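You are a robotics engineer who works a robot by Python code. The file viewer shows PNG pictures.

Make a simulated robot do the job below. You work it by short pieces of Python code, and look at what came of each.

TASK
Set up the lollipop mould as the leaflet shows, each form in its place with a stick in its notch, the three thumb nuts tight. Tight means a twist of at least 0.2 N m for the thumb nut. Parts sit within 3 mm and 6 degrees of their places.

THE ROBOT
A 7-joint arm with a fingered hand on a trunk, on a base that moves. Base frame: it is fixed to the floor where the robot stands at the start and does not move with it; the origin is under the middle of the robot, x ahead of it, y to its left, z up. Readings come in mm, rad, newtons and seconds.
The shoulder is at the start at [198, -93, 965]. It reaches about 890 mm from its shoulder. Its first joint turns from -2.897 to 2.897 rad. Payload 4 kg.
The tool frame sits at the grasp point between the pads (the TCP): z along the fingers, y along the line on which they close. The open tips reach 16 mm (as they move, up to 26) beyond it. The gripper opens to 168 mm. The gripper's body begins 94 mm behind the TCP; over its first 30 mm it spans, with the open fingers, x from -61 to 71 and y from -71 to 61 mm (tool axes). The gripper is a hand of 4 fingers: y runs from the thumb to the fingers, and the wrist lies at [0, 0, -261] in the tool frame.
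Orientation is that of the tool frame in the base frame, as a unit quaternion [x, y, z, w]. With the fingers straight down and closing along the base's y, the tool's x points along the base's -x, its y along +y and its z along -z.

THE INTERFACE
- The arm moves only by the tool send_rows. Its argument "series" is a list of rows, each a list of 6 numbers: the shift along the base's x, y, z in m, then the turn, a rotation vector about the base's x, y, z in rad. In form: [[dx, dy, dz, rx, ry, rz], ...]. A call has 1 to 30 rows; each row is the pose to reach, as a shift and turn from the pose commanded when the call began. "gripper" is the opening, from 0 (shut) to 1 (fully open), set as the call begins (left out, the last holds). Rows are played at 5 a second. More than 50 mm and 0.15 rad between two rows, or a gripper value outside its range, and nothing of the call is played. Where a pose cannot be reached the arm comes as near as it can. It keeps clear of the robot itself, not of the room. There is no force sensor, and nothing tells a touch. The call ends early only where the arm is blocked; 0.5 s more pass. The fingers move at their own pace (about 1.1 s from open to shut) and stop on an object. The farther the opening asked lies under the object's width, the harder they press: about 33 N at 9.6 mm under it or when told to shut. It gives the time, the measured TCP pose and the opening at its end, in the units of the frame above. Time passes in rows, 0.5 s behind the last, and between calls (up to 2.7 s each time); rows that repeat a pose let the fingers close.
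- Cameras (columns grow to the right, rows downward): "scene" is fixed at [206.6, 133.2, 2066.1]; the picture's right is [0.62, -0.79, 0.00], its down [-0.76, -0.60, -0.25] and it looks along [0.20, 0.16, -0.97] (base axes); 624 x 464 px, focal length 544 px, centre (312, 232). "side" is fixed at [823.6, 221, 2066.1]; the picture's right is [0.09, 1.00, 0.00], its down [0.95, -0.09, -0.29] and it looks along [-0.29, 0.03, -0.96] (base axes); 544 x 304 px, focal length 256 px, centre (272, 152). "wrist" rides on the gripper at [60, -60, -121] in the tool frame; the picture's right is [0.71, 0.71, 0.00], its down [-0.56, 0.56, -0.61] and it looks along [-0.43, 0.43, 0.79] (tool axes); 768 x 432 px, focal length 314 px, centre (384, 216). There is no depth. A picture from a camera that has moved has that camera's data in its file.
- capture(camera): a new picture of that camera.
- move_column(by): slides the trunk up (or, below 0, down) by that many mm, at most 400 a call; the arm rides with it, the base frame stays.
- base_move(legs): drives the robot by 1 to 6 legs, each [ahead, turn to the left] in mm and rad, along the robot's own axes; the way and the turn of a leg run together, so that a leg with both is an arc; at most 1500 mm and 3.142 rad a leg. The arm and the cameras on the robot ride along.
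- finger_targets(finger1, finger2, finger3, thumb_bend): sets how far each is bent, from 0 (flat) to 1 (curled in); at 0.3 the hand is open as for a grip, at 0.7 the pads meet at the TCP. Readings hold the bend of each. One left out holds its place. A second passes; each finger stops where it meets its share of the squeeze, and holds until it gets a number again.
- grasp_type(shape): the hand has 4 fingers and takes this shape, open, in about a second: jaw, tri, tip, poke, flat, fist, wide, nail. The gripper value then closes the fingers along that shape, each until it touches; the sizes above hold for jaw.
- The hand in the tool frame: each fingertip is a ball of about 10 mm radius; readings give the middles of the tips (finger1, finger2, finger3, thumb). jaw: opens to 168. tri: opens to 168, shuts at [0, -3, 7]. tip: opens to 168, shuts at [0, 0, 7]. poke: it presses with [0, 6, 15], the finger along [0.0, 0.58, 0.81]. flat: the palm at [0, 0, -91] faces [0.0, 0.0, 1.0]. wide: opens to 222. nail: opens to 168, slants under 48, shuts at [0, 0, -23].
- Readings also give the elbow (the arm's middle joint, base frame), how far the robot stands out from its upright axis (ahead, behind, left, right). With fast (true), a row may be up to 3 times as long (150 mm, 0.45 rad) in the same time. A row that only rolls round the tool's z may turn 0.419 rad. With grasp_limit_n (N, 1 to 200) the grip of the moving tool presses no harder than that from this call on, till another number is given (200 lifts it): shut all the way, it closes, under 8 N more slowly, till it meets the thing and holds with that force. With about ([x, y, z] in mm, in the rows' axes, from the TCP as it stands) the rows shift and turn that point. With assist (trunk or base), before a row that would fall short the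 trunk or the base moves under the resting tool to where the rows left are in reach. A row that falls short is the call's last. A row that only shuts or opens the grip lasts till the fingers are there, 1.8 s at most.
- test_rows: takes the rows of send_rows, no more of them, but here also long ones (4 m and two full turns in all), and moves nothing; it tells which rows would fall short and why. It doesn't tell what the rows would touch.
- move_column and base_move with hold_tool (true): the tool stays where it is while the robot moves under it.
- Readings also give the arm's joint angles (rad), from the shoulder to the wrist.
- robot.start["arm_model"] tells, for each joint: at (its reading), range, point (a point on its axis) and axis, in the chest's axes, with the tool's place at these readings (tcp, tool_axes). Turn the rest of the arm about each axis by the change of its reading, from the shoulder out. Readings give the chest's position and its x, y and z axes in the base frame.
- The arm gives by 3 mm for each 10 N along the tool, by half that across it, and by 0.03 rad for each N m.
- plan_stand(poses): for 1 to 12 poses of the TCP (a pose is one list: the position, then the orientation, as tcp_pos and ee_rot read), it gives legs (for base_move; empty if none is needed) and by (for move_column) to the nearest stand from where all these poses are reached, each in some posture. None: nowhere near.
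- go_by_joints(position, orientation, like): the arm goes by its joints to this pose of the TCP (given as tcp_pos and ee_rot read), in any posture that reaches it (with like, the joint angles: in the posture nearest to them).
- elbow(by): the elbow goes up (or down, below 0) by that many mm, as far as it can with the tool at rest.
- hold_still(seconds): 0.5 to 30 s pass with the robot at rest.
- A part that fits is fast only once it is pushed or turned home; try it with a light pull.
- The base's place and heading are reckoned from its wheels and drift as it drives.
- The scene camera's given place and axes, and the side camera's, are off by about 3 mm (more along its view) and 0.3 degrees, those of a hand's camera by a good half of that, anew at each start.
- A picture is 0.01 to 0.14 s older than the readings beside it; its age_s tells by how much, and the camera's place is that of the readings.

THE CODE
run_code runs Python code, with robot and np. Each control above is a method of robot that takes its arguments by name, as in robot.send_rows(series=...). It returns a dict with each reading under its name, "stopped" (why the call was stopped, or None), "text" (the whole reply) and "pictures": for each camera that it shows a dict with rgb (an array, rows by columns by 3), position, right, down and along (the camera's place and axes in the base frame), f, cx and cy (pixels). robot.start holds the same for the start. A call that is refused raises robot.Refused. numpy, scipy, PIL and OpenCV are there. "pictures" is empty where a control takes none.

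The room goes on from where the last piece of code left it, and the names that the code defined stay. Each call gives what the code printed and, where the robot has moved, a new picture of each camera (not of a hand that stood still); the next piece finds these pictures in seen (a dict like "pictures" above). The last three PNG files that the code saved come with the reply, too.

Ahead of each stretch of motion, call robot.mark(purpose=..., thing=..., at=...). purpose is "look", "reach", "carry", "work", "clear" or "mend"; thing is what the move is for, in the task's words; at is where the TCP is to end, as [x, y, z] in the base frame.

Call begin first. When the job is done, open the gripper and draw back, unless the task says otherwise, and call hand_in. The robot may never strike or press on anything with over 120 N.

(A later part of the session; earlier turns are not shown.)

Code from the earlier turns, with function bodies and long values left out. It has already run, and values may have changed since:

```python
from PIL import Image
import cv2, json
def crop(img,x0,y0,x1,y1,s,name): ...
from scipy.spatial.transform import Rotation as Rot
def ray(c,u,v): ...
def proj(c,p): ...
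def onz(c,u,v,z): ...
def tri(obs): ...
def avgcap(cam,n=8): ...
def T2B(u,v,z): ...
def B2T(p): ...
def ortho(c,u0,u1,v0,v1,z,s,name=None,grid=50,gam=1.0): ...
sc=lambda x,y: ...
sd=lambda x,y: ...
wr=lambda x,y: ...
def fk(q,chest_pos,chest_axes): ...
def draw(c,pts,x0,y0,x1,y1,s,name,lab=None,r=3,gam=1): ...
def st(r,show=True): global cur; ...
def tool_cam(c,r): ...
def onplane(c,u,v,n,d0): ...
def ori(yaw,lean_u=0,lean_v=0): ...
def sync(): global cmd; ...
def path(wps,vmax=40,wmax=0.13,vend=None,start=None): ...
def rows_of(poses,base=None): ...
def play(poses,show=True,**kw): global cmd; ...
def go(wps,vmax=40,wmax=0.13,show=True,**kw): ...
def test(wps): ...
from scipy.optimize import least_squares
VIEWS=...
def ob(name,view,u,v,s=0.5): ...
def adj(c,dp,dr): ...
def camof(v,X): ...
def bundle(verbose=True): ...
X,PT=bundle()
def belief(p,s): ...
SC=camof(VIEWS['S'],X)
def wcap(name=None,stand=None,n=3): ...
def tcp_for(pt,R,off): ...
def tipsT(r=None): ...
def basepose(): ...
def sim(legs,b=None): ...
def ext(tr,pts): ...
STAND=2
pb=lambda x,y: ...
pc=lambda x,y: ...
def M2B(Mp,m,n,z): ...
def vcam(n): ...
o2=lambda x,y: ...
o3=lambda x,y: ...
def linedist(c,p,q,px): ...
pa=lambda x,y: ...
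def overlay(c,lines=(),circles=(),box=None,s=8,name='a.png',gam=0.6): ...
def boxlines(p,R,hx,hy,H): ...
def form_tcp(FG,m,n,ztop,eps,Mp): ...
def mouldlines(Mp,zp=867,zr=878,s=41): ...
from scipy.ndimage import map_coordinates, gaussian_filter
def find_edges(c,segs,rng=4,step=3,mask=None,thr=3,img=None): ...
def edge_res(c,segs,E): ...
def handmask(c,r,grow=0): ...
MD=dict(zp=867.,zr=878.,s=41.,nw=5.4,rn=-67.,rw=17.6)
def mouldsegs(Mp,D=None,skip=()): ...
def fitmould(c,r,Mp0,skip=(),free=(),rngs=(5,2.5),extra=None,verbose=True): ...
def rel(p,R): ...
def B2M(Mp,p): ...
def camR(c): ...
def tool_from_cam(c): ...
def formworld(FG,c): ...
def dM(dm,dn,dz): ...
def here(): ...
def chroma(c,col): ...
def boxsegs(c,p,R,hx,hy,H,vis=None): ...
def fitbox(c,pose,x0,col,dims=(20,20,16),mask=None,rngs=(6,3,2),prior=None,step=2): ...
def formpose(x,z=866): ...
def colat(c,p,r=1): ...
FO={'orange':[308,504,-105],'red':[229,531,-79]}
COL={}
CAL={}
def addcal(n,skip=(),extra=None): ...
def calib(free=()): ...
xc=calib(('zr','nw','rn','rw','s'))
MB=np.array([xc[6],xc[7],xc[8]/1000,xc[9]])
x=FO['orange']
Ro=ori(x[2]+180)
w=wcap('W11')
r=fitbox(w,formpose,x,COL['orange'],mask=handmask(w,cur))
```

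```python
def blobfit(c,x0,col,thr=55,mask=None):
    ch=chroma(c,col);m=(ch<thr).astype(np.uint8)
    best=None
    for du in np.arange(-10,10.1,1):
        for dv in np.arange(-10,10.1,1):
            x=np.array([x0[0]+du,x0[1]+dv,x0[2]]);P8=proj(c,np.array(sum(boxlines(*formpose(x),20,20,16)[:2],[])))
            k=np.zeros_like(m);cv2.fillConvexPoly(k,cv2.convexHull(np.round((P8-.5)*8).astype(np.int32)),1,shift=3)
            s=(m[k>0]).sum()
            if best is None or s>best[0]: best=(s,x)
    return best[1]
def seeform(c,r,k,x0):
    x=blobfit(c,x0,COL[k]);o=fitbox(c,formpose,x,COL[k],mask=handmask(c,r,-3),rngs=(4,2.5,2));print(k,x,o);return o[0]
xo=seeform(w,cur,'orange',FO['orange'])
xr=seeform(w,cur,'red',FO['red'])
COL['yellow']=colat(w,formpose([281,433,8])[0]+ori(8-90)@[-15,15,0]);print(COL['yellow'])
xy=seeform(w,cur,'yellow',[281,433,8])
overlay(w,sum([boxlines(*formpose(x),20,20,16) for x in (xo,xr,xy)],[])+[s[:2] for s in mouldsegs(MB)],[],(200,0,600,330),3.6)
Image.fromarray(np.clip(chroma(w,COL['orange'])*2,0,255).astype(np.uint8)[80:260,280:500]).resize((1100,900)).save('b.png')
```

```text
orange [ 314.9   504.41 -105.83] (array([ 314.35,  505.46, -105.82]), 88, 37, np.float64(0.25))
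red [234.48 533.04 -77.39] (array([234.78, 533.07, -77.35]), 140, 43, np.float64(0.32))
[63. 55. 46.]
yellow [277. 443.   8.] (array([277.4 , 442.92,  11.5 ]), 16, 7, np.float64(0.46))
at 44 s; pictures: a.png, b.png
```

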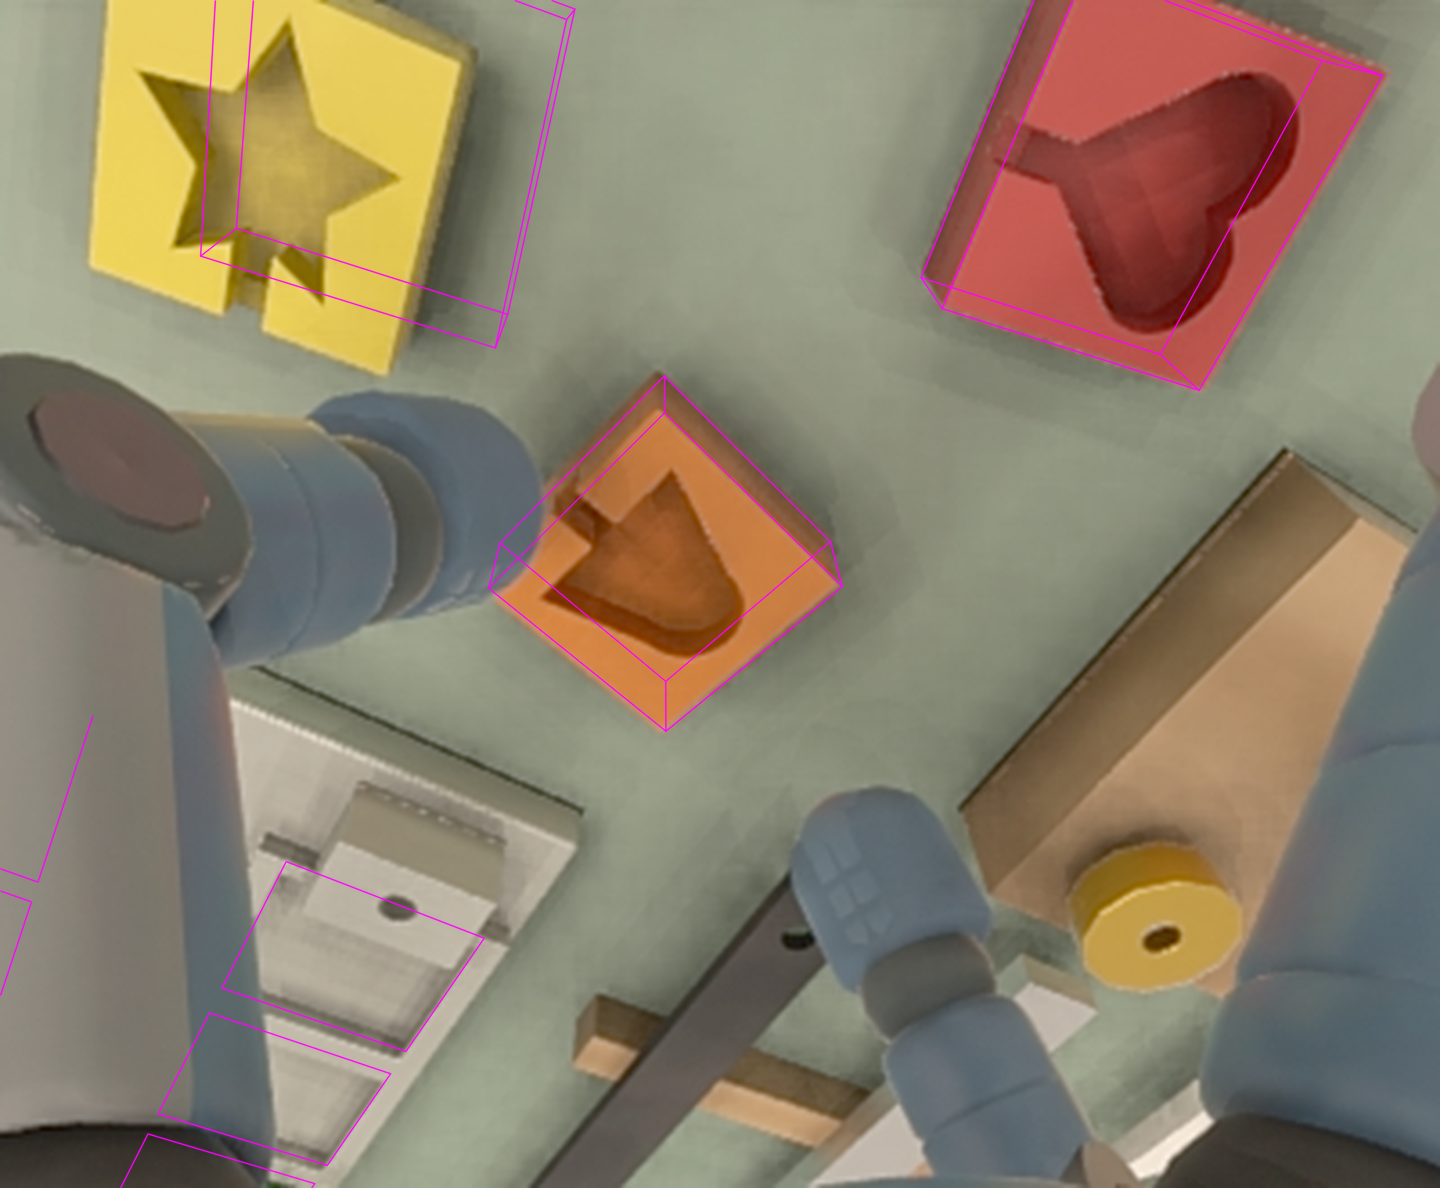

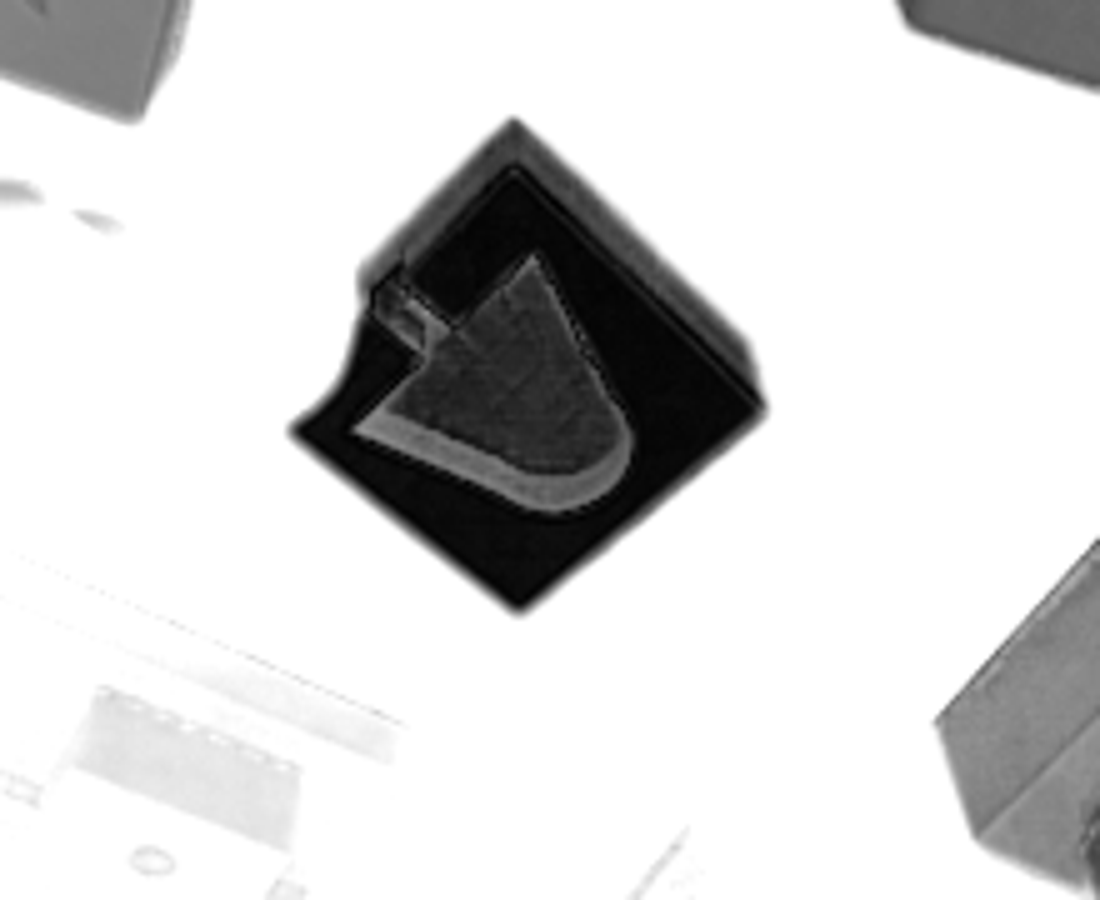

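```python
for n,v in VIEWS.items():
    if 'r' in v:
        r=v['r'];t=tool_cam(v['cam'],r);J,A,tc,R=fk(r['joint angles'],np.array(r['chest position']),r['chest axes'])
        print(n,t['position'],'fk-tcp',B2T(tc-r['tcp_pos']),'rot',B2T(np.degrees(Rot.from_matrix(R@v['R'].T).as_rotvec())),r['chest position'],r['chest axes'][0],r['robot x, y, heading'])
o=fitbox(w,formpose,list(xo)+[866],COL['orange'],mask=handmask(w,cur,-3),rngs=(2.5,2));print(o)
o=fitbox(w,formpose,list(xr)+[866],COL['red'],mask=handmask(w,cur,-3),rngs=(2.5,2));print(o)
COL['yellow']=w['rgb'][70:74,295:299].reshape(-1,3).mean(0);print(COL['yellow'])
xy=seeform(w,cur,'yellow',[284,433,8])
w10=vcam('W10')
for nm,a,b in(('post',(372.3,99.7),(310.3,252.4)),('nut3',(484.3,195.3),(522.6,260.6)),('blackL',(428.5,162),(421.5,260.3))):
    p,e=tri([(w10,*a),(w,*b)]);print(nm,B2T(p),e)
```

```text
W2 [  61.22  -59.87 -122.02] fk-tcp [0.42 0.51 1.02] rot [ 0.14 -0.06 -0.14] [85.2, 121.2, 1099.3] [0.5761, 0.8174, -0.0001] [88.8, 121.9, 0.956]
W3 [  61.78  -61.53 -122.29] fk-tcp [-1.28  0.36  1.29] rot [-0.01 -0.06 -0.02] [85.1, 121.1, 1099.3] [0.5761, 0.8174, 0.0] [88.8, 121.9, 0.956]
W4 [  61.26  -59.42 -120.45] fk-tcp [-1.53 -0.04  0.23] rot [-0.1   0.1  -0.06] [85.4, 120.5, 1099.4] [0.5761, 0.8174, 0.0] [88.8, 121.9, 0.956]
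W5 [  61.34  -61.19 -121.17] fk-tcp [-0.56 -0.21  0.08] rot [ 0.09 -0.04  0.11] [204.9, -22.1, 1098.6] [0.8721, 0.4892, 0.0003] [204.5, -23.0, 0.513]
W6 [  62.02  -61.59 -120.72] fk-tcp [ 0.08 -0.78 -0.61] rot [-0.1   0.07  0.06] [205.0, -21.8, 1098.6] [0.8722, 0.4892, 0.0001] [204.5, -23.0, 0.513]
W7 [  60.91  -61.85 -122.26] fk-tcp [ 0.43 -0.7   0.77] rot [-0.03  0.02 -0.08] [205.0, -21.9, 1098.6] [0.8722, 0.4892, 0.0001] [204.5, -23.0, 0.513]
W8 [  62.17  -61.71 -121.29] fk-tcp [ 1.27 -1.55  0.58] rot [ 0.12 -0.03 -0.06] [203.0, -22.8, 1099.1] [0.8719, 0.4897, 0.0013] [204.4, -23.0, 0.513]
W9 [  61.21  -61.22 -121.15] fk-tcp [ 0.03 -0.41  1.05] rot [ 0.05 -0.05 -0.07] [204.9, -21.4, 1100.1] [0.8723, 0.4889, 0.0005] [204.5, -23.0, 0.513]
W10 [  59.17  -61.73 -121.09] fk-tcp [0.67 0.39 1.89] rot [0.12 0.03 0.02] [205.4, -21.2, 1099.6] [0.8722, 0.4892, 0.0] [204.5, -23.0, 0.513]
W11 [  58.68  -59.75 -120.79] fk-tcp [ 0.08  0.5  -1.61] rot [-0.1  -0.05  0.1 ] [206.2, -21.4, 1097.5] [0.8721, 0.4893, 0.0] [204.5, -23.0, 0.513]
(array([ 312.62,  503.59, -105.59,  870.4 ]), 117, 50, np.float64(0.17))
(array([234.4 , 532.06, -77.27, 868.77]), 161, 43, np.float64(0.1))
[210.38 169.75  42.44]
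yellow [287. 432.   8.] (array([287.62, 431.5 ,   7.48]), 135, 27, np.float64(0.27))
post [384.74 490.4  883.9 ] [[-0.1, -0.5], [0.4, 0.4]]
nut3 [318.52 603.1  894.37] [[-0.1, -0.2], [0.4, 0.2]]
blackL [358.05 558.26 882.28] [[-0.4, -1.1], [1.3, 1.0]]
at 44 s; pictures: none, as the robot has not moved
```

```python
def fittop(c,x0,sg,mask=None,img=None):
    x=np.array(x0,float)
    def segs(x):
        p,R=formpose(x);cs=[p+R@[20*a,20*b,0] for a,b in [(1,1),(1,-1),(-1,-1),(-1,1),(1,1)]];return [(cs[j],cs[j+1],p,sg) for j in range(4)]
    for rg in(3,2):
        E=find_edges(c,segs(x),rg,2,mask,img=img);so=least_squares(lambda y:edge_res(c,segs(y),E),x,loss='cauchy',f_scale=0.3);x=so.x
    return x,len(E),np.median(np.abs(so.fun)).round(2)
print('yellow W11',fittop(w,list(xy)+[866],-1))
for nm,c,x in(('o11',w,xo),('o10',w10,FO['orange']),('r11',w,xr),('r10',w10,FO['red'])): print(nm,fittop(c,list(x)+[866],-1,img=c['rgb'][...,0].astype(float)))
print('scene mould',fitmould(SC,{**cur,'fingertips':[]},[538,492,-0.02,0],rngs=(3,2,1.5)) if False else '')
def fitm_scene(c,M0):
    x=np.array(M0,float)
    for rg in(2.5,1.5,1.5):
        sg=lambda x:mouldsegs(np.r_[x,0]);E=find_edges(c,sg(x),rg,2);so=least_squares(lambda y:edge_res(c,sg(y),E),x,loss='cauchy',f_scale=0.3,x_scale=[1,1,.01]);x=so.x
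    return x,len(E),np.median(np.abs(so.fun))
MS=fitm_scene(SC,[538,492,-0.02]);print(MS);MS=MS[0]
FS={}
for k,x in {'orange':(303,506,-105.5),'red':(223,534,-77),'yellow':(276,435,8),'pink':(198,465,102)}.items():
    FS[k]=fittop(SC,x,-1,img=SC['rgb'][...,0].astype(float))[0];print(k,FS[k],B2T(M2B(MB,*B2M(MS,T2B(FS[k][0],FS[k][1],866)))))
```

```text
yellow W11 (array([286.19, 432.31,   7.61, 868.02]), 137, np.float64(0.05))
o11 (array([ 313.1 ,  503.77, -105.54,  869.04]), 119, np.float64(0.05))
o10 (array([ 310.42,  504.49, -105.51,  869.26]), 100, np.float64(0.08))
r11 (array([234.39, 531.88, -77.54, 869.43]), 155, np.float64(0.08))
r10 (array([232.18, 532.33, -77.39, 870.38]), 101, np.float64(0.12))
scene mould 
(array([537.58, 490.34,  -0.02]), 351, np.float64(0.11475374935296978))
orange [ 303.33  506.99 -104.68] [310.24 504.92 866.  ]
red [224.5  535.47 -77.03] [231.53 533.72 866.  ]
yellow [275.99 435.22   7.92] [282.63 433.26 866.  ]
pink [198.56 464.62 101.94] [205.31 462.97 866.  ]
at 44 s; pictures: none, as the robot has not moved
```

```python
def topsegs(x,sg=-1):
    p,R=formpose(x);cs=[p+R@[20*a,20*b,0] for a,b in [(1,1),(1,-1),(-1,-1),(-1,1),(1,1)]];return [(cs[j],cs[j+1],p,sg) for j in range(4)]
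FCAL=[]
def addform(n,k,x0):
    c=vcam(n);img=c['rgb'][...,0].astype(float);x=fittop(c,x0,-1,img=img)[0]
    FCAL.append((n,k,find_edges(c,topsegs(x),2,2,None,img=img),x))
for n,k,x in(('W11','orange',(313,503.8,-105.5,869)),('W10','orange',(310.4,504.5,-105.5,869)),('W11','red',(234.4,531.9,-77.5,869)),('W10','red',(232.2,532.3,-77.4,870)),('W11','yellow',(286.2,432.3,7.6,868))): addform(n,k,x)
def w0fit():
    A=[];b=[]
    for n,v in VIEWS.items():
        if 'r' in v and v['stand']==2:
            A.append(np.hstack([v['R'],np.eye(3)]));b.append(v['cam']['position']-v['r']['tcp_pos']-v['R']@[60,-60,-121])
    A.append(np.hstack([np.eye(3)*0.6,np.zeros((3,3))]));b.append(np.zeros(3));A.append(np.hstack([np.zeros((3,3)),np.eye(3)*0.4]));b.append(np.zeros(3))
    return np.linalg.lstsq(np.vstack(A),np.concatenate(b),rcond=None)[0]
cw=w0fit();print('c0,w0',cw[:3],B2T(cw[3:]));W0OFF=cw[3:]
def vcam(n):
    v=VIEWS[n];return adj(v['cam'],v['R']@X['he'][:3]-W0OFF,v['R']@X['he'][3:]/1000)
def wcap(name=None,n=3):
    c=avgcap('wrist',n);R=Rot.from_quat(cur['ee_rot']).as_matrix();name=name or 'last'
    VIEWS[name]=dict(kind='wrist',cam=c,stand=STAND,R=R,r=cur,cmd=cmd);return vcam(name)
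def calib():
    names=sorted(set(CAL)|{f[0] for f in FCAL});ks=sorted({f[1] for f in FCAL});n1=11+3*len(ks)
    def res(x):
        r=[x[:6]/[2,2,2,3,3,3]];C={}
        for i,n in enumerate(names):
            v=VIEWS[n];e=x[n1+6*i:n1+6+6*i];C[n]=adj(v['cam'],v['R']@x[:3]+e[:3]-W0OFF,v['R']@x[3:6]/1000+e[3:]/1000);r.append(e/[0.45,0.45,0.45,1.2,1.2,1.2])
        ds=[edge_res(C[n],mouldsegs([x[6],x[7],x[8]/1000,x[9]],None,sk),E) for n,(sk,E,_) in CAL.items()]
        ds+=[edge_res(C[n],topsegs(np.r_[x[11+3*ks.index(k):14+3*ks.index(k)],x[10]]),E) for n,k,E,_ in FCAL]
        d=np.concatenate(ds);return np.concatenate(r+[np.sign(d)*np.sqrt(np.log1p((d/0.3)**2))*0.45])
    f0=[[f[3][:3] for f in FCAL if f[1]==k][0] for k in ks]
    so=least_squares(res,np.r_[X['he'],MB[0],MB[1],MB[2]*1000,MB[3],869,np.ravel(f0),np.zeros(6*len(names))])
    sd=np.sqrt(np.diag(np.linalg.inv(so.jac.T@so.jac)))
    print('he',so.x[:6],'+-',sd[:6]);print('M',so.x[6:11],'+-',sd[6:11]);Fk=dict(zip(ks,so.x[11:n1].reshape(-1,3)));print(Fk)
    for n,e in zip(names,so.x[n1:].reshape(-1,6)): print(n,e)
    return so.x,Fk
xc,Fk=calib()
```

```text
c0,w0 [ 0.55  0.23 -0.12] [ 1.77 -0.9  -0.15]
he [-0.91 -3.09 -0.47 -0.91 -1.25  0.87] +- [0.54 0.57 1.78 0.77 0.96 2.54]
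M [543.86 487.38 -20.95   0.83 869.04] +- [0.44 0.4  2.6  1.78 1.81]
{'orange': array([ 309.61,  503.61, -105.36]), 'red': array([230.81, 531.67, -77.33]), 'yellow': array([282.61, 432.17,   7.69])}
W10 [ 0.64 -0.42 -0.21 -0.7  -0.55  1.16]
W11 [-0.43  0.4  -0.07 -0.73  0.91  0.45]
W5 [-0.06  0.33  0.14  0.57  0.42 -0.02]
W6 [ 0.65 -0.03  0.13  0.2  -0.2   0.95]
W7 [-0.59 -0.07  0.23 -0.02  1.11 -0.24]
W9 [-0.21 -0.21 -0.21 -0.14  0.75 -2.18]
at 44 s; pictures: none, as the robot has not moved
```

```python
X['he']=xc[:6].copy();MB=np.array([xc[6],xc[7],xc[8]/1000,xc[9]]);Mp=MB.copy();FO.update(Fk);ZF=869.0
def formpose(x,z=869): return T2B(x[0],x[1],x[3] if len(x)>3 else z),ori(x[2]-90)
def hold(n=1,**kw): return play([cmd]*n,**kw)
x=FO['orange'];Ro=ori(x[2]+180)
robot.mark(purpose='reach',thing='orange form',at=T2B(x[0],x[1],873).round().tolist())
go([((x[0],x[1]-0.4,872.5),Ro)],vmax=18)
hold(1,gripper=0,grasp_limit_n=10)
print(tipsT())
```

```text
t 45.7 stop None | tcpT [308.37 504.   873.3 ] z [-0. -0. -1.] y [ 0.27  0.96 -0.  ] gap 56.1
  q [-0.8   1.22  0.14  2.42  0.    0.59 -0.52] bend [0.05, 0.56, 0.04, 0.56] tips [[124.0, 0.1, -12.7], [-0.3, 38.3, 7.3], [-123.9, -0.1, -13.7], [-0.4, -37.6, 7.0]] trunk [-583.0, 7.0] base [204.5, -23.0, 0.513]
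t 47.2 stop None | tcpT [308.35 503.72 873.5 ] z [-0. -0. -1.] y [ 0.27  0.96 -0.  ] gap 37.3
  q [-0.8   1.22  0.14  2.42  0.    0.59 -0.52] bend [0.12, 0.62, 0.13, 0.61] tips [[116.0, -0.1, -5.9], [-0.5, 26.1, 5.9], [-115.6, -0.9, -6.4], [0.0, -26.8, 5.9]] trunk [-583.0, 7.0] base [204.5, -23.0, 0.513]
[[196.59 534.81 879.39]
 [315.83 528.7  867.48]
 [419.46 471.83 879.91]
 [301.14 477.88 867.72]]
at 47 s; pictures: scene, wrist, side
```

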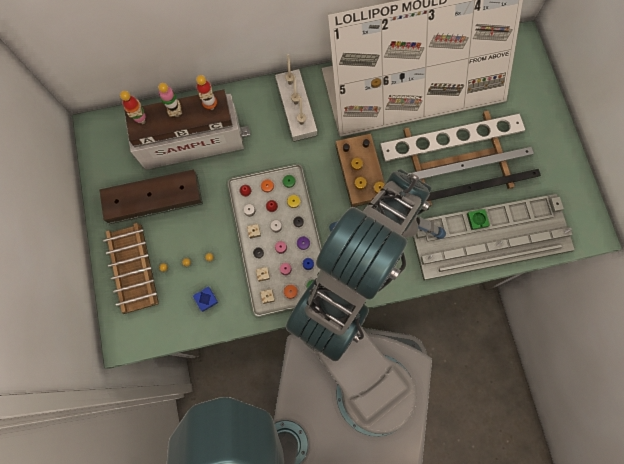

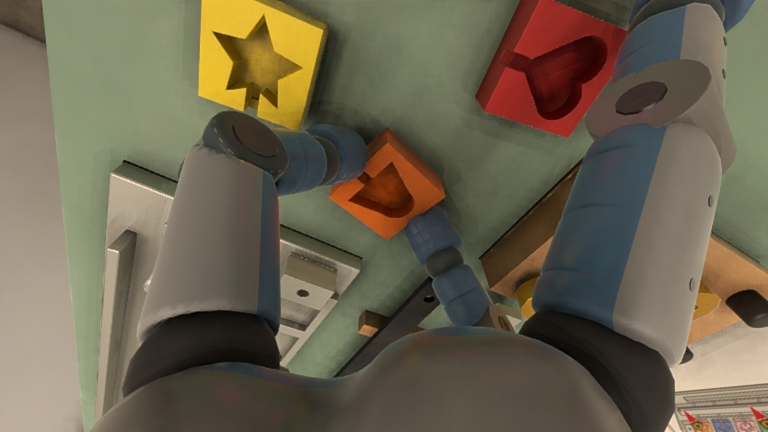

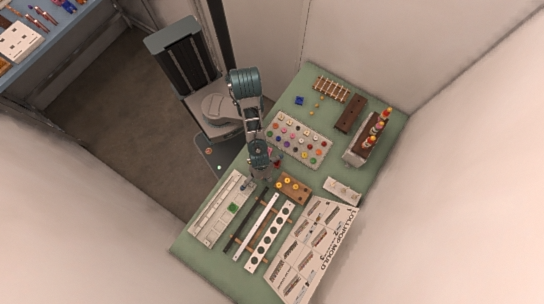

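```python
def MT(m,n,z,M=None): return B2T(M2B(MB if M is None else M,m,n,z))
YM=np.degrees(MB[2])
robot.mark(purpose='carry',thing='orange form',at=M2B(MB,125,0,885).round().tolist())
h=here()
go([(h+[3,0,35],cmd[1]),((430,492,935),ori(84)),(MT(110,0,928),ori(90+YM)),(MT(125,0,899),ori(90+YM))],vmax=42)
def inhand(c,k,x0,mask=None):
    """6-dof pose of the held form in the base frame, start x0=(u,v,notch deg,z)"""
    p0,R0=formpose(x0);pose=lambda y:(p0+y[:3],Rot.from_rotvec(y[3:]/100).as_matrix()@R0)
    o=fitbox2(c,pose,np.zeros(6),k,mask);print(o[0][:3],'rot deg',B2T(np.degrees(o[0][3:]/100)),o[1:]);return pose(o[0])
def fitbox2(c,pose,x0,k,mask,rngs=(6,4,2.5,2)):
    x=np.array(x0,float);ch=chroma(c,COL[k]);a=c['rgb'].astype(float);lum=a[...,np.argmax(COL[k])]
    for i,rg in enumerate(rngs):
        sil,cre,fv=boxsegs(c,*pose(x),20,20,16)
        E1=find_edges(c,sil,rg,2,mask,thr=6,img=ch);E2=find_edges(c,cre,min(rg,2.5),2,mask,thr=2.5,img=lum) if i>0 else []
        if i==len(rngs)-1:
            # unbiased: edge of the linear mix between the colours on both sides
            E=[]
            for kk,t,px in E1:
                A,B=proj(c,sil[kk][0]),proj(c,sil[kk][1]);d=(B-A)/np.linalg.norm(B-A);n=np.array([-d[1],d[0]]);s=np.arange(-3,3.01,.25)
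                xy=px+s[:,None]*n-.5;pr=np.stack([map_coordinates(a[...,j],[xy[:,1],xy[:,0]],order=1) for j in range(3)],1)
                c0,c1=pr[:3].mean(0),pr[-3:].mean(0);f=(pr-c0)@(c1-c0)/((c1-c0)@(c1-c0));sj=3-np.trapezoid(f,s) if hasattr(np,'trapezoid') else 3-np.trapz(f,s)
                if abs(sj)<1.5: E.append((kk,t,px+sj*n))
            E1=E
        def res(y):
            s,q,_=boxsegs(c,*pose(y),20,20,16,vis=fv)
            return np.r_[edge_res(c,s,E1),edge_res(c,q,E2) if E2 else [],y[3:]*0.03]
        so=least_squares(res,x,loss='cauchy',f_scale=0.4);x=so.x
    return x,len(E1),len(E2),np.median(np.abs(so.fun)).round(2)
def corners(M,p,R): return np.array([B2M(M,p+R@[20*a,20*b,16]) for a,b in[(1,1),(1,-1),(-1,-1),(-1,1)]])
w=wcap('W12');t=B2T(cur['tcp_pos'])
M=fitmould(w,cur,MB,skip=(3,6))
fp,fR=inhand(w,'orange',(t[0],t[1],YM-90,t[2]-4),handmask(w,cur,-3));print(corners(M,fp,fR));print('in tool',cmd[1].T@(fp-cur['tcp_pos']))
overlay(w,[s[:2] for s in mouldsegs(M)]+boxlines(fp,fR,20,20,16),[],(260,60,540,300),5)
```

```text
t 50.1 stop None | tcpT [668.61 485.42 898.3 ] z [ 0. -0. -1.] y [ 0.02  1.   -0.  ] gap 37.2
  q [-0.06  0.91  0.67  1.46  0.    1.01 -1.2 ] bend [0.27, 0.62, 0.27, 0.61] tips [[96.9, -0.2, 5.3], [-0.5, 26.1, 5.9], [-97.2, -0.2, 5.3], [-0.3, -27.7, 6.6]] trunk [-583.0, 7.0] base [204.5, -23.0, 0.513]
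mould [543.37 485.85] deg -1.13 dz -0.57 {} n 256 med 0.1
[-0.98 -1.97  1.19] rot deg [-0.49  0.59  0.26] (106, 54, np.float64(0.09))
[[105.68 -20.29 880.44]
 [145.68 -20.16 880.03]
 [145.54  19.84 879.69]
 [105.54  19.71 880.09]]
in tool [-0.55 -2.13  2.81]
at 50 s; pictures: scene, wrist, side, a.png
```

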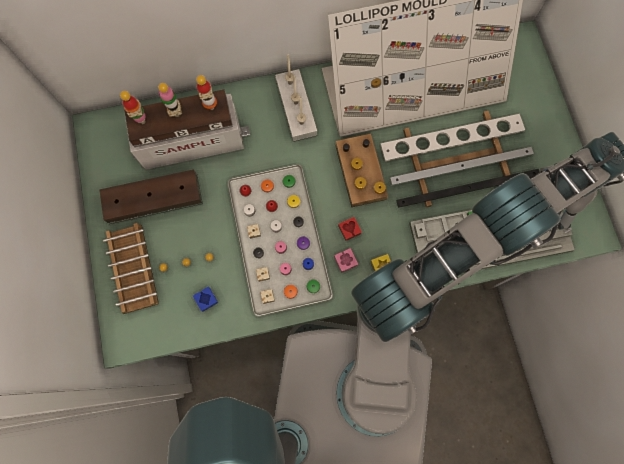

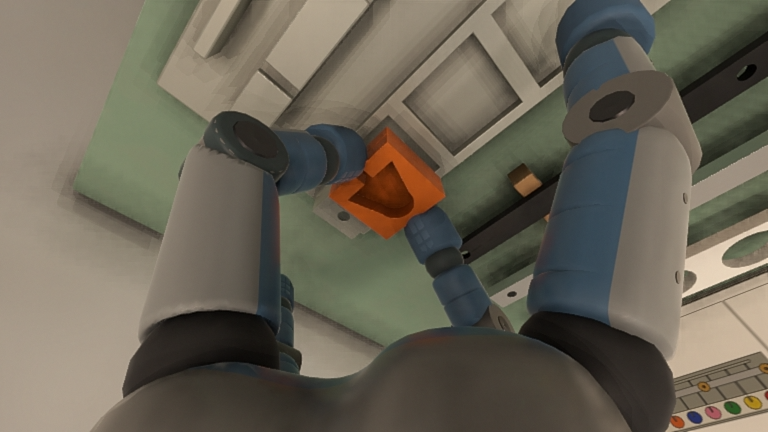

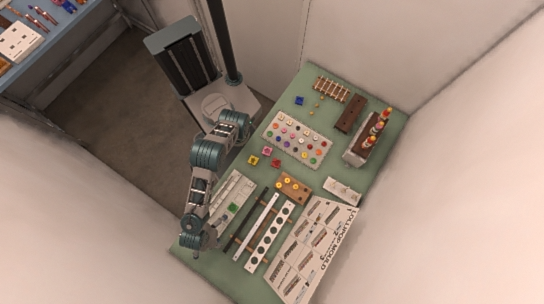

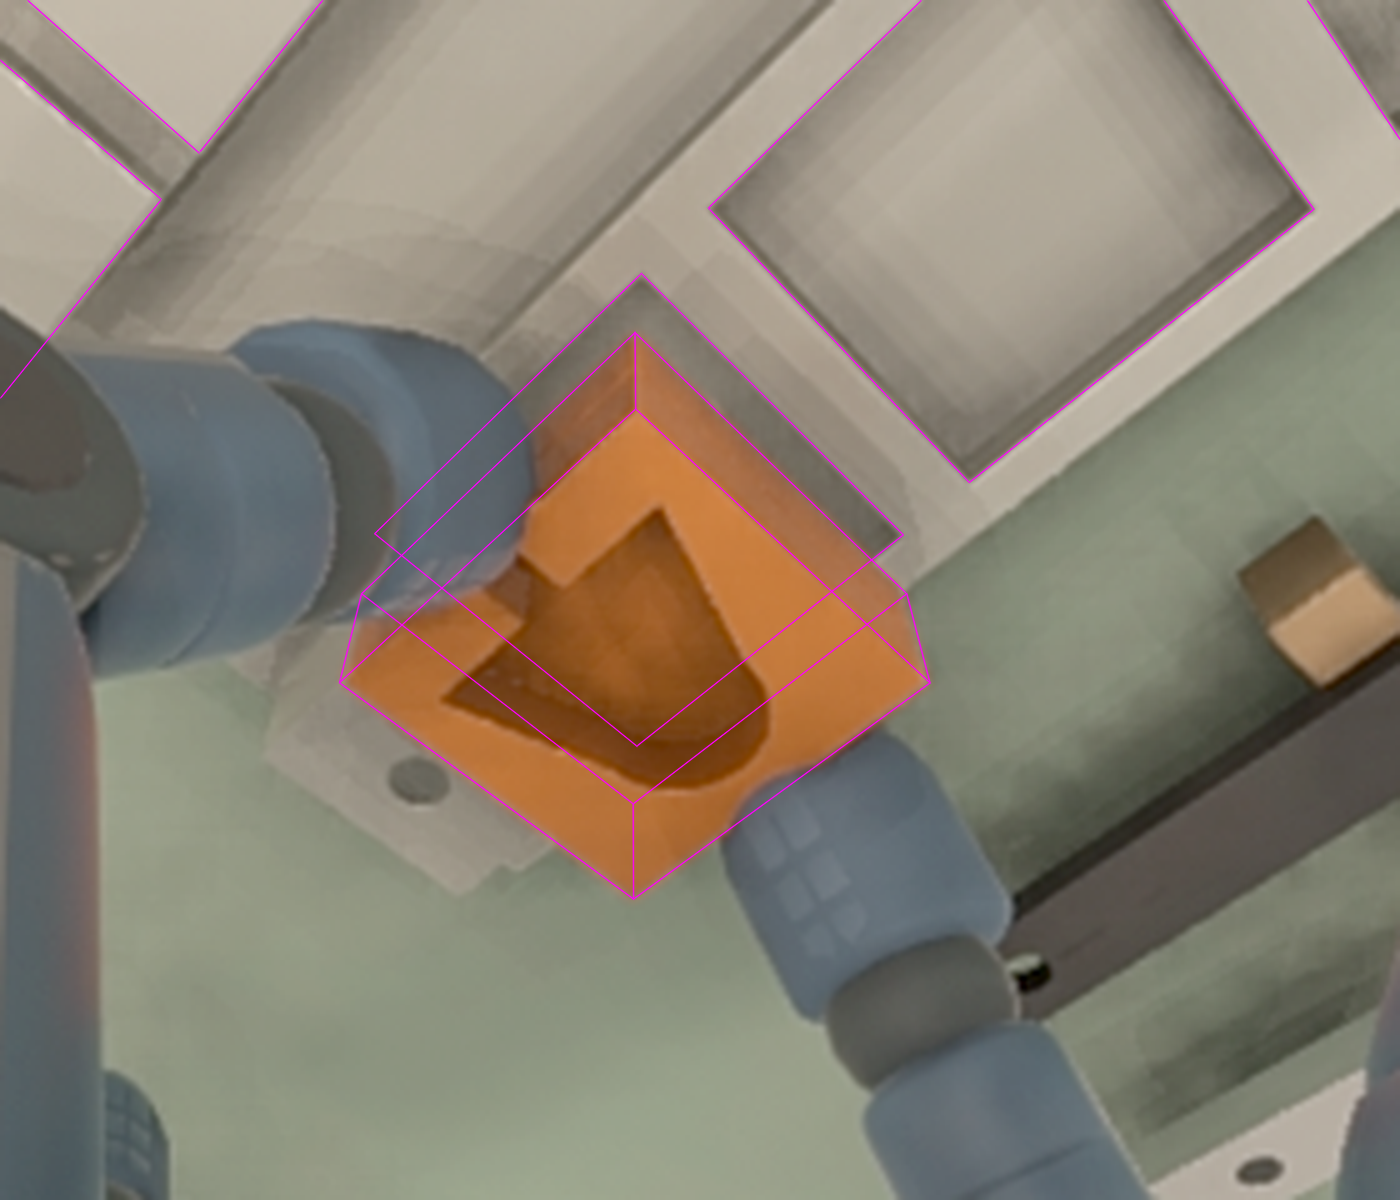

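```python
h=here()+dM(-0.6,0.2,0)
go([(h+[0,0,-6],cmd[1]),(h+[0,0,-15.4],cmd[1])],vmax=9)
print(tipsT())
w=wcap('W13');t=B2T(cur['tcp_pos'])
M=fitmould(w,cur,MB,skip=(3,6))
overlay(w,[s[:2] for s in mouldsegs(M)]+boxlines(M2B(M,125,0,880+M[3]),ori(180+np.degrees(M[2])),20,20,16),[],(260,60,540,300),5)
```

```text
t 51.1 stop None | tcpT [668.06 485.62 885.4 ] z [ 0. -0. -1.] y [ 0.02  1.   -0.  ] gap 37.0
  q [-0.06  0.91  0.7   1.47  0.    0.97 -1.2 ] bend [0.27, 0.62, 0.27, 0.61] tips [[96.9, -0.2, 5.3], [-0.5, 26.1, 5.9], [-97.2, -0.2, 5.3], [-0.3, -27.7, 6.6]] trunk [-583.0, 7.0] base [204.5, -23.0, 0.513]
[[571.19 487.37 879.85]
 [669.1  511.69 879.47]
 [765.25 483.45 880.35]
 [667.81 457.91 878.83]]
mould [543.91 487.3 ] deg -1.17 dz 0.12 {} n 271 med 0.12
at 51 s; pictures: scene, wrist, side, a.png
```

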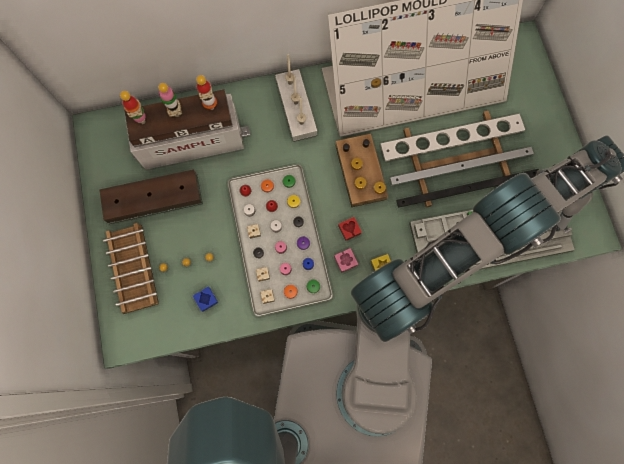

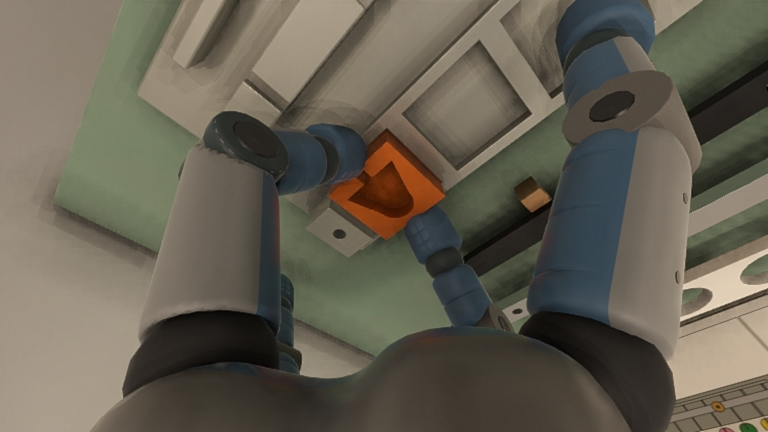

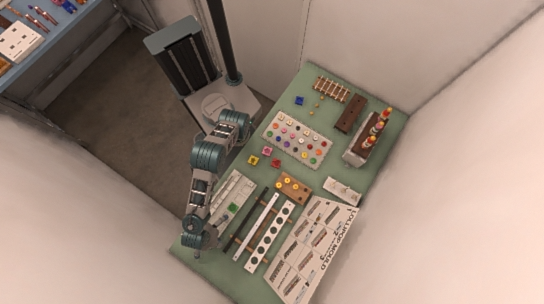

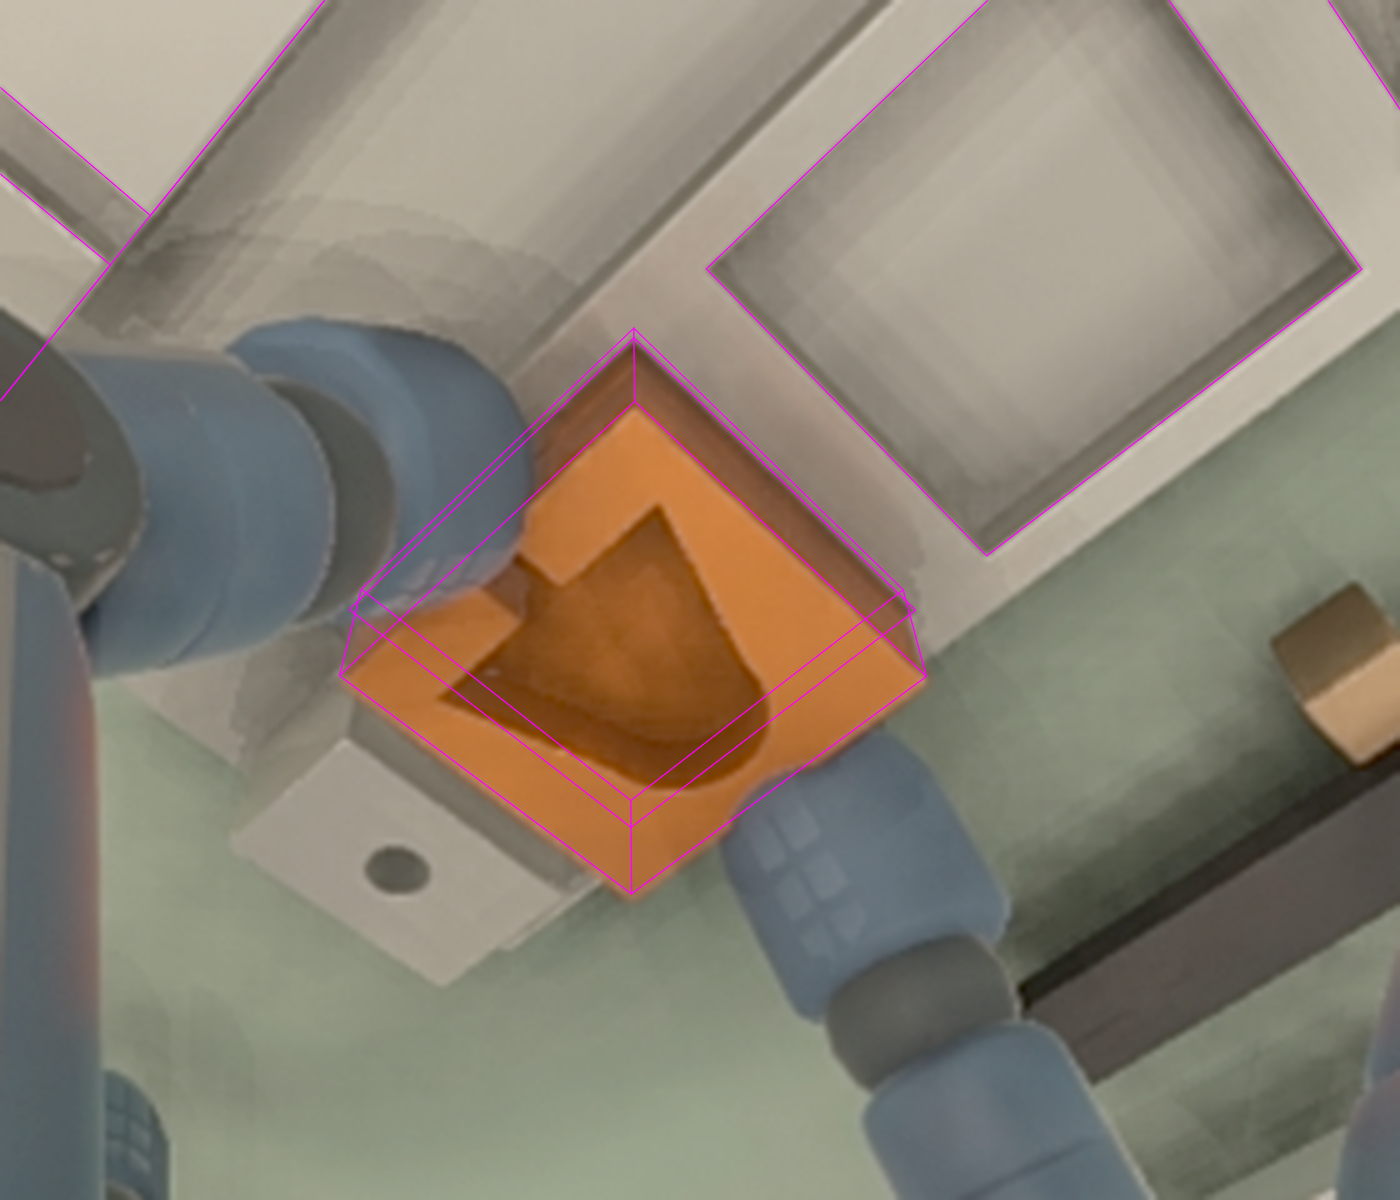

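```python
robot.mark(purpose='clear',thing='orange form',at=T2B(*(here()+[0,0,50])).round().tolist())
hold(1,gripper=0.32)
w=wcap('W14');M=fitmould(w,cur,MB,skip=(3,6))
overlay(w,[s[:2] for s in mouldsegs(M)]+boxlines(M2B(M,125,0,880+M[3]),ori(180+np.degrees(M[2])),20,20,16),[],(260,60,540,300),4)
x=FO['yellow'];Ry=ori(x[2]+180)
robot.mark(purpose='reach',thing='yellow form',at=T2B(x[0],x[1],873).round().tolist())
h=here()
wp=[(h+[-2,0,35],cmd[1]),((560,480,965),ori(115)),((330,445,955),ori(175)),((x[0],x[1],905),Ry)]
test(wp+[((x[0],x[1],873),Ry)])
```

```text
t 52.4 stop None | tcpT [667.84 485.57 885.5 ] z [ 0. -0. -1.] y [ 0.02  1.   -0.  ] gap 55.2
  q [-0.06  0.91  0.7   1.47  0.    0.97 -1.2 ] bend [0.07, 0.57, 0.06, 0.57] tips [[122.2, 0.4, -10.9], [0.4, 36.0, 7.1], [-122.5, -0.1, -10.9], [1.0, -36.1, 6.6]] trunk [-583.0, 7.0] base [204.5, -23.0, 0.513]
mould [544.02 487.36] deg -1.19 dz 0.27 {} n 300 med 0.09
every row is in reach
fingertips at the last pose, as now bent (base frame): [[429.0, 49.0, 884.0], [463.0, 171.0, 866.0], [559.0, 257.0, 885.0], [524.0, 133.0, 867.0]]
at 52 s; pictures: scene, wrist, side, a.png
```

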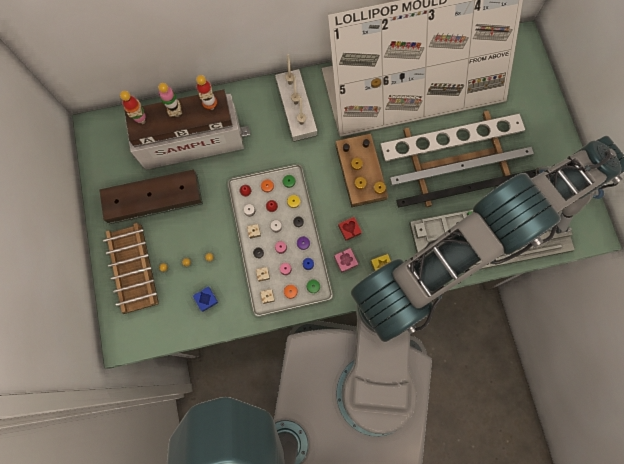

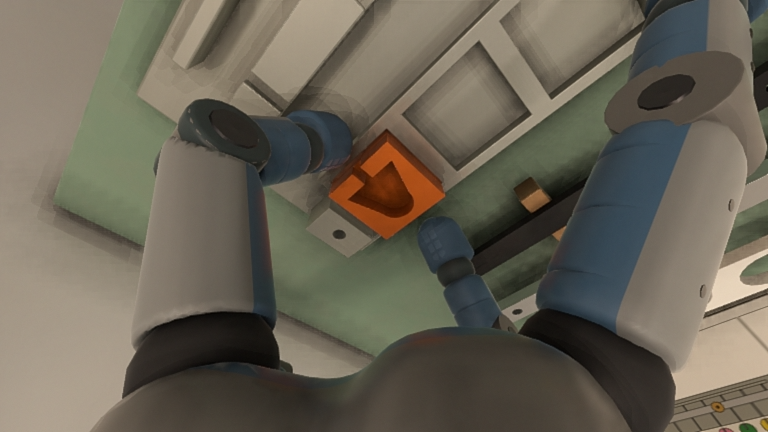

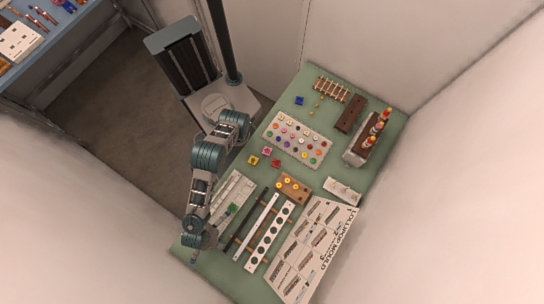

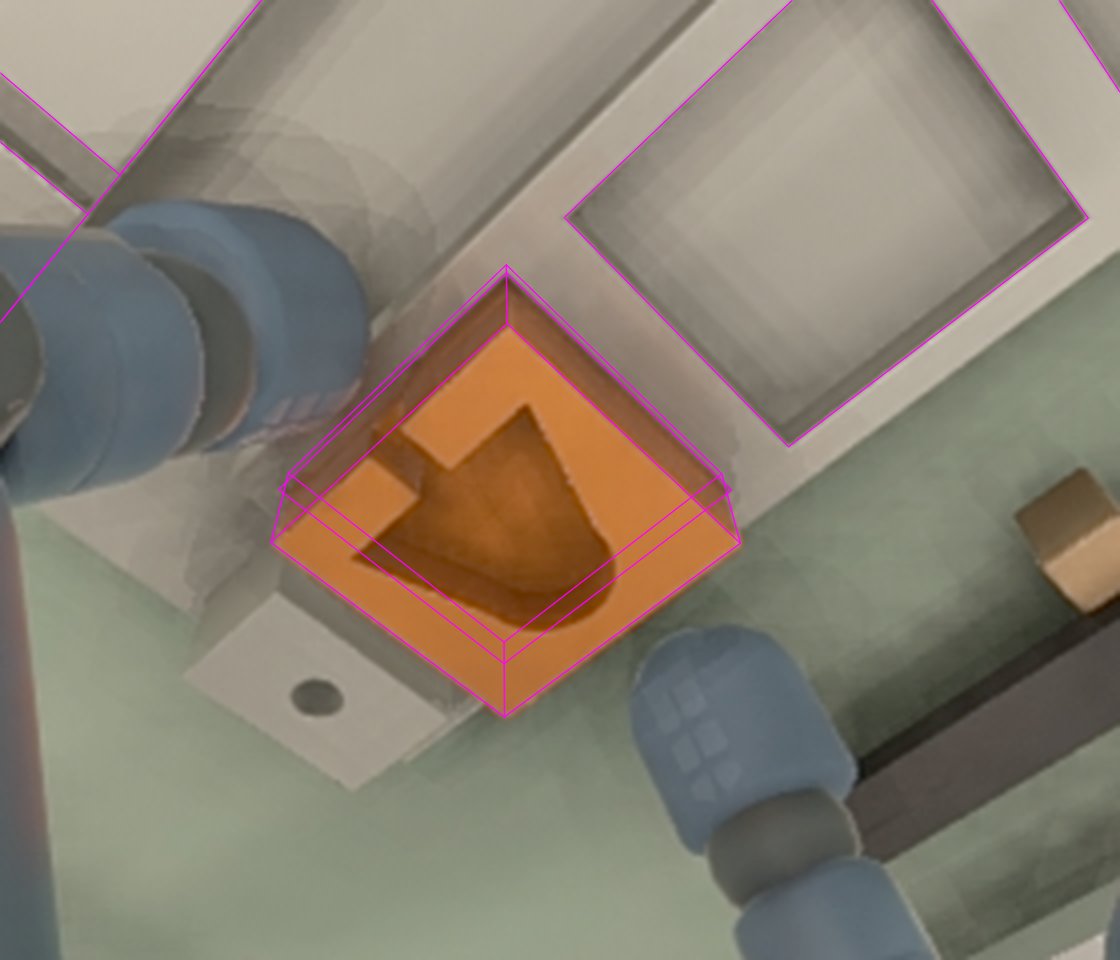

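```python
go(wp,vmax=42,wmax=0.145,gripper=0.345)
w=wcap('W15');print(B2T(cmd[0]))
img=w['rgb'][...,0].astype(float)
xb=blobfit(w,FO['yellow'],COL['yellow']);o=fittop(w,list(xb)+[869],-1,mask=handmask(w,cur,-3),img=img);print(xb,o,FO['yellow'])
overlay(w,boxlines(*formpose(o[0]),20,20,16),[],(260,60,540,300),4)
```

```text
t 55.9 stop None | tcpT [281.67 432.84 904.6 ] z [ 0.    0.01 -1.  ] y [-0.99 -0.13 -0.  ] gap 59.1
  q [-0.92  1.53 -0.13  2.58 -0.    0.69 -2.68] bend [0.05, 0.56, 0.05, 0.56] tips [[123.4, 0.2, -13.5], [-0.4, 38.3, 7.5], [-124.3, 0.9, -12.5], [0.2, -37.9, 6.4]] trunk [-583.0, 7.0] base [204.5, -23.0, 0.513]
[282.61 432.17 905.  ]
[282.61 433.17   7.69] (array([283.24, 433.13,   7.67, 870.03]), 116, np.float64(0.06)) [282.61 432.17   7.69]
at 56 s; pictures: scene, wrist, side, a.png
```

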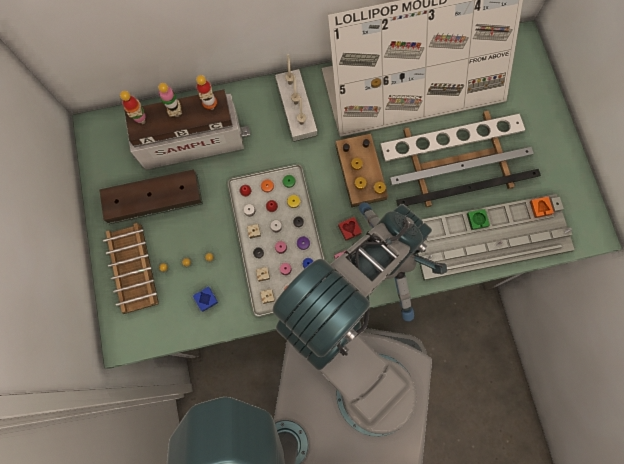

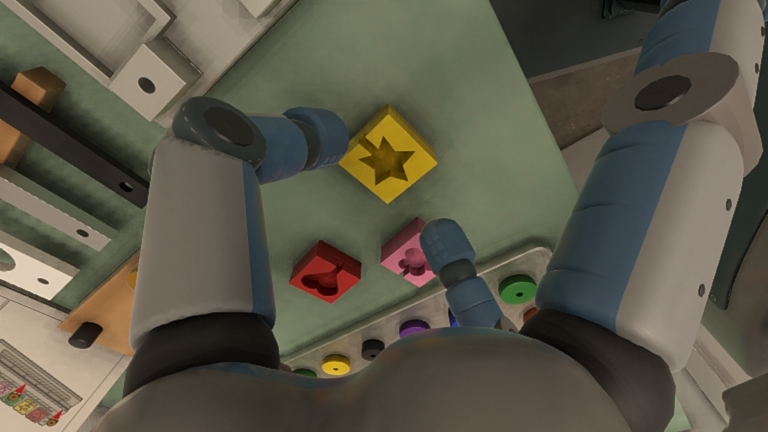

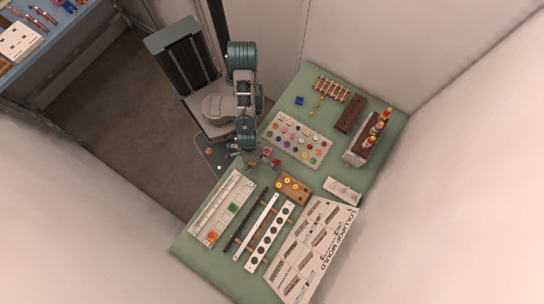

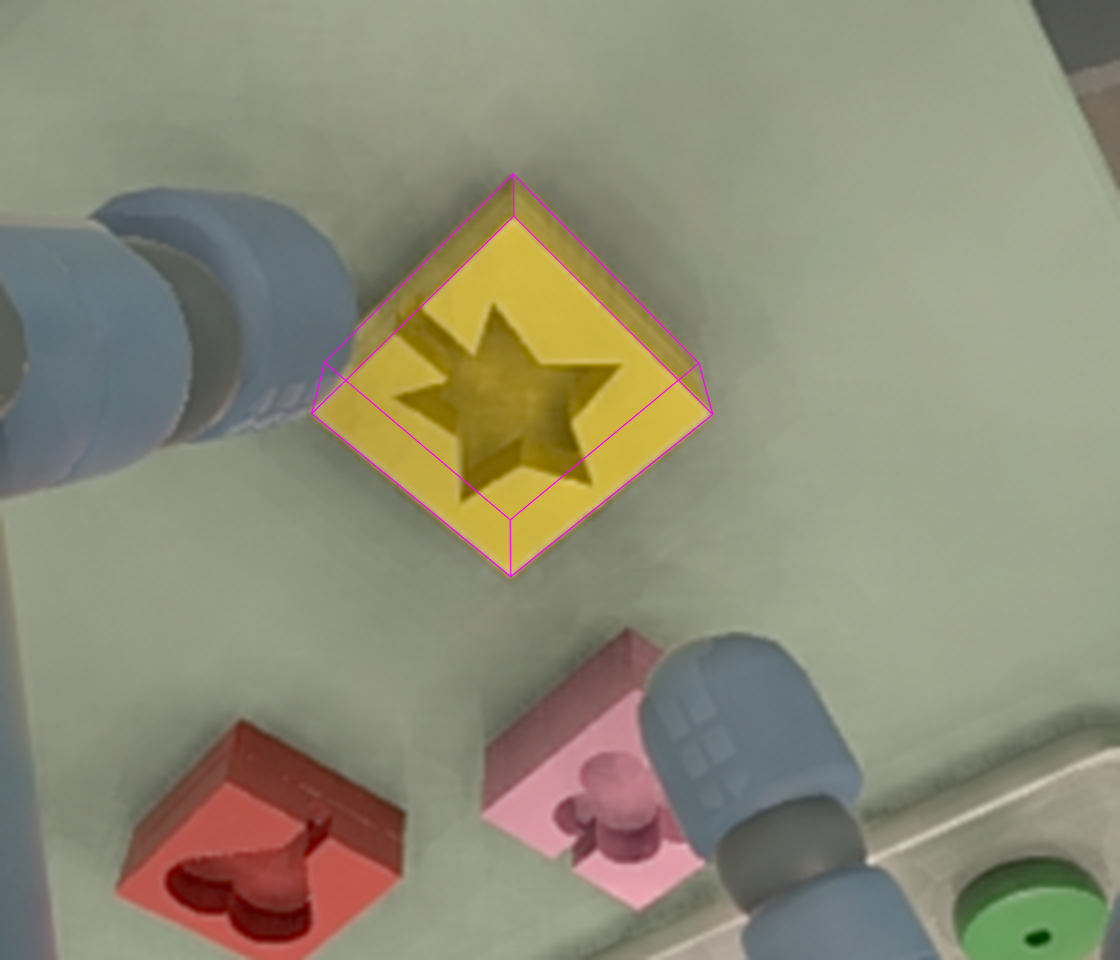

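```python
go([((283.2,432.6,874),Ry)],vmax=18)
hold(1,gripper=0.19)
print(tipsT())
```

```text
t 57.1 stop None | tcpT [282.39 432.91 873.4 ] z [ 0.  0. -1.] y [-0.99 -0.13 -0.  ] gap 59.1
  q [-0.96  1.56  0.    2.58 -0.    0.56 -2.68] bend [0.05, 0.56, 0.05, 0.56] tips [[123.4, 0.2, -13.5], [-0.4, 38.3, 7.5], [-124.3, 0.9, -12.5], [0.2, -37.9, 6.4]] trunk [-583.0, 7.0] base [204.5, -23.0, 0.513]
t 58.2 stop None | tcpT [282.38 432.77 873.3 ] z [ 0.    0.01 -1.  ] y [-0.99 -0.13 -0.01] gap 40.9
  q [-0.96  1.56  0.    2.58 -0.    0.56 -2.68] bend [0.14, 0.62, 0.13, 0.6] tips [[114.5, -0.4, -4.7], [0.2, 26.1, 6.7], [-114.6, -0.1, -5.4], [0.0, -28.1, 4.3]] trunk [-580.0, 10.0] base [204.5, -23.0, 0.513]
[[297.89 319.31 877.51]
 [256.56 429.15 866.48]
 [267.3  546.35 879.19]
 [310.25 436.51 869.13]]
at 58 s; pictures: scene, wrist, side
```

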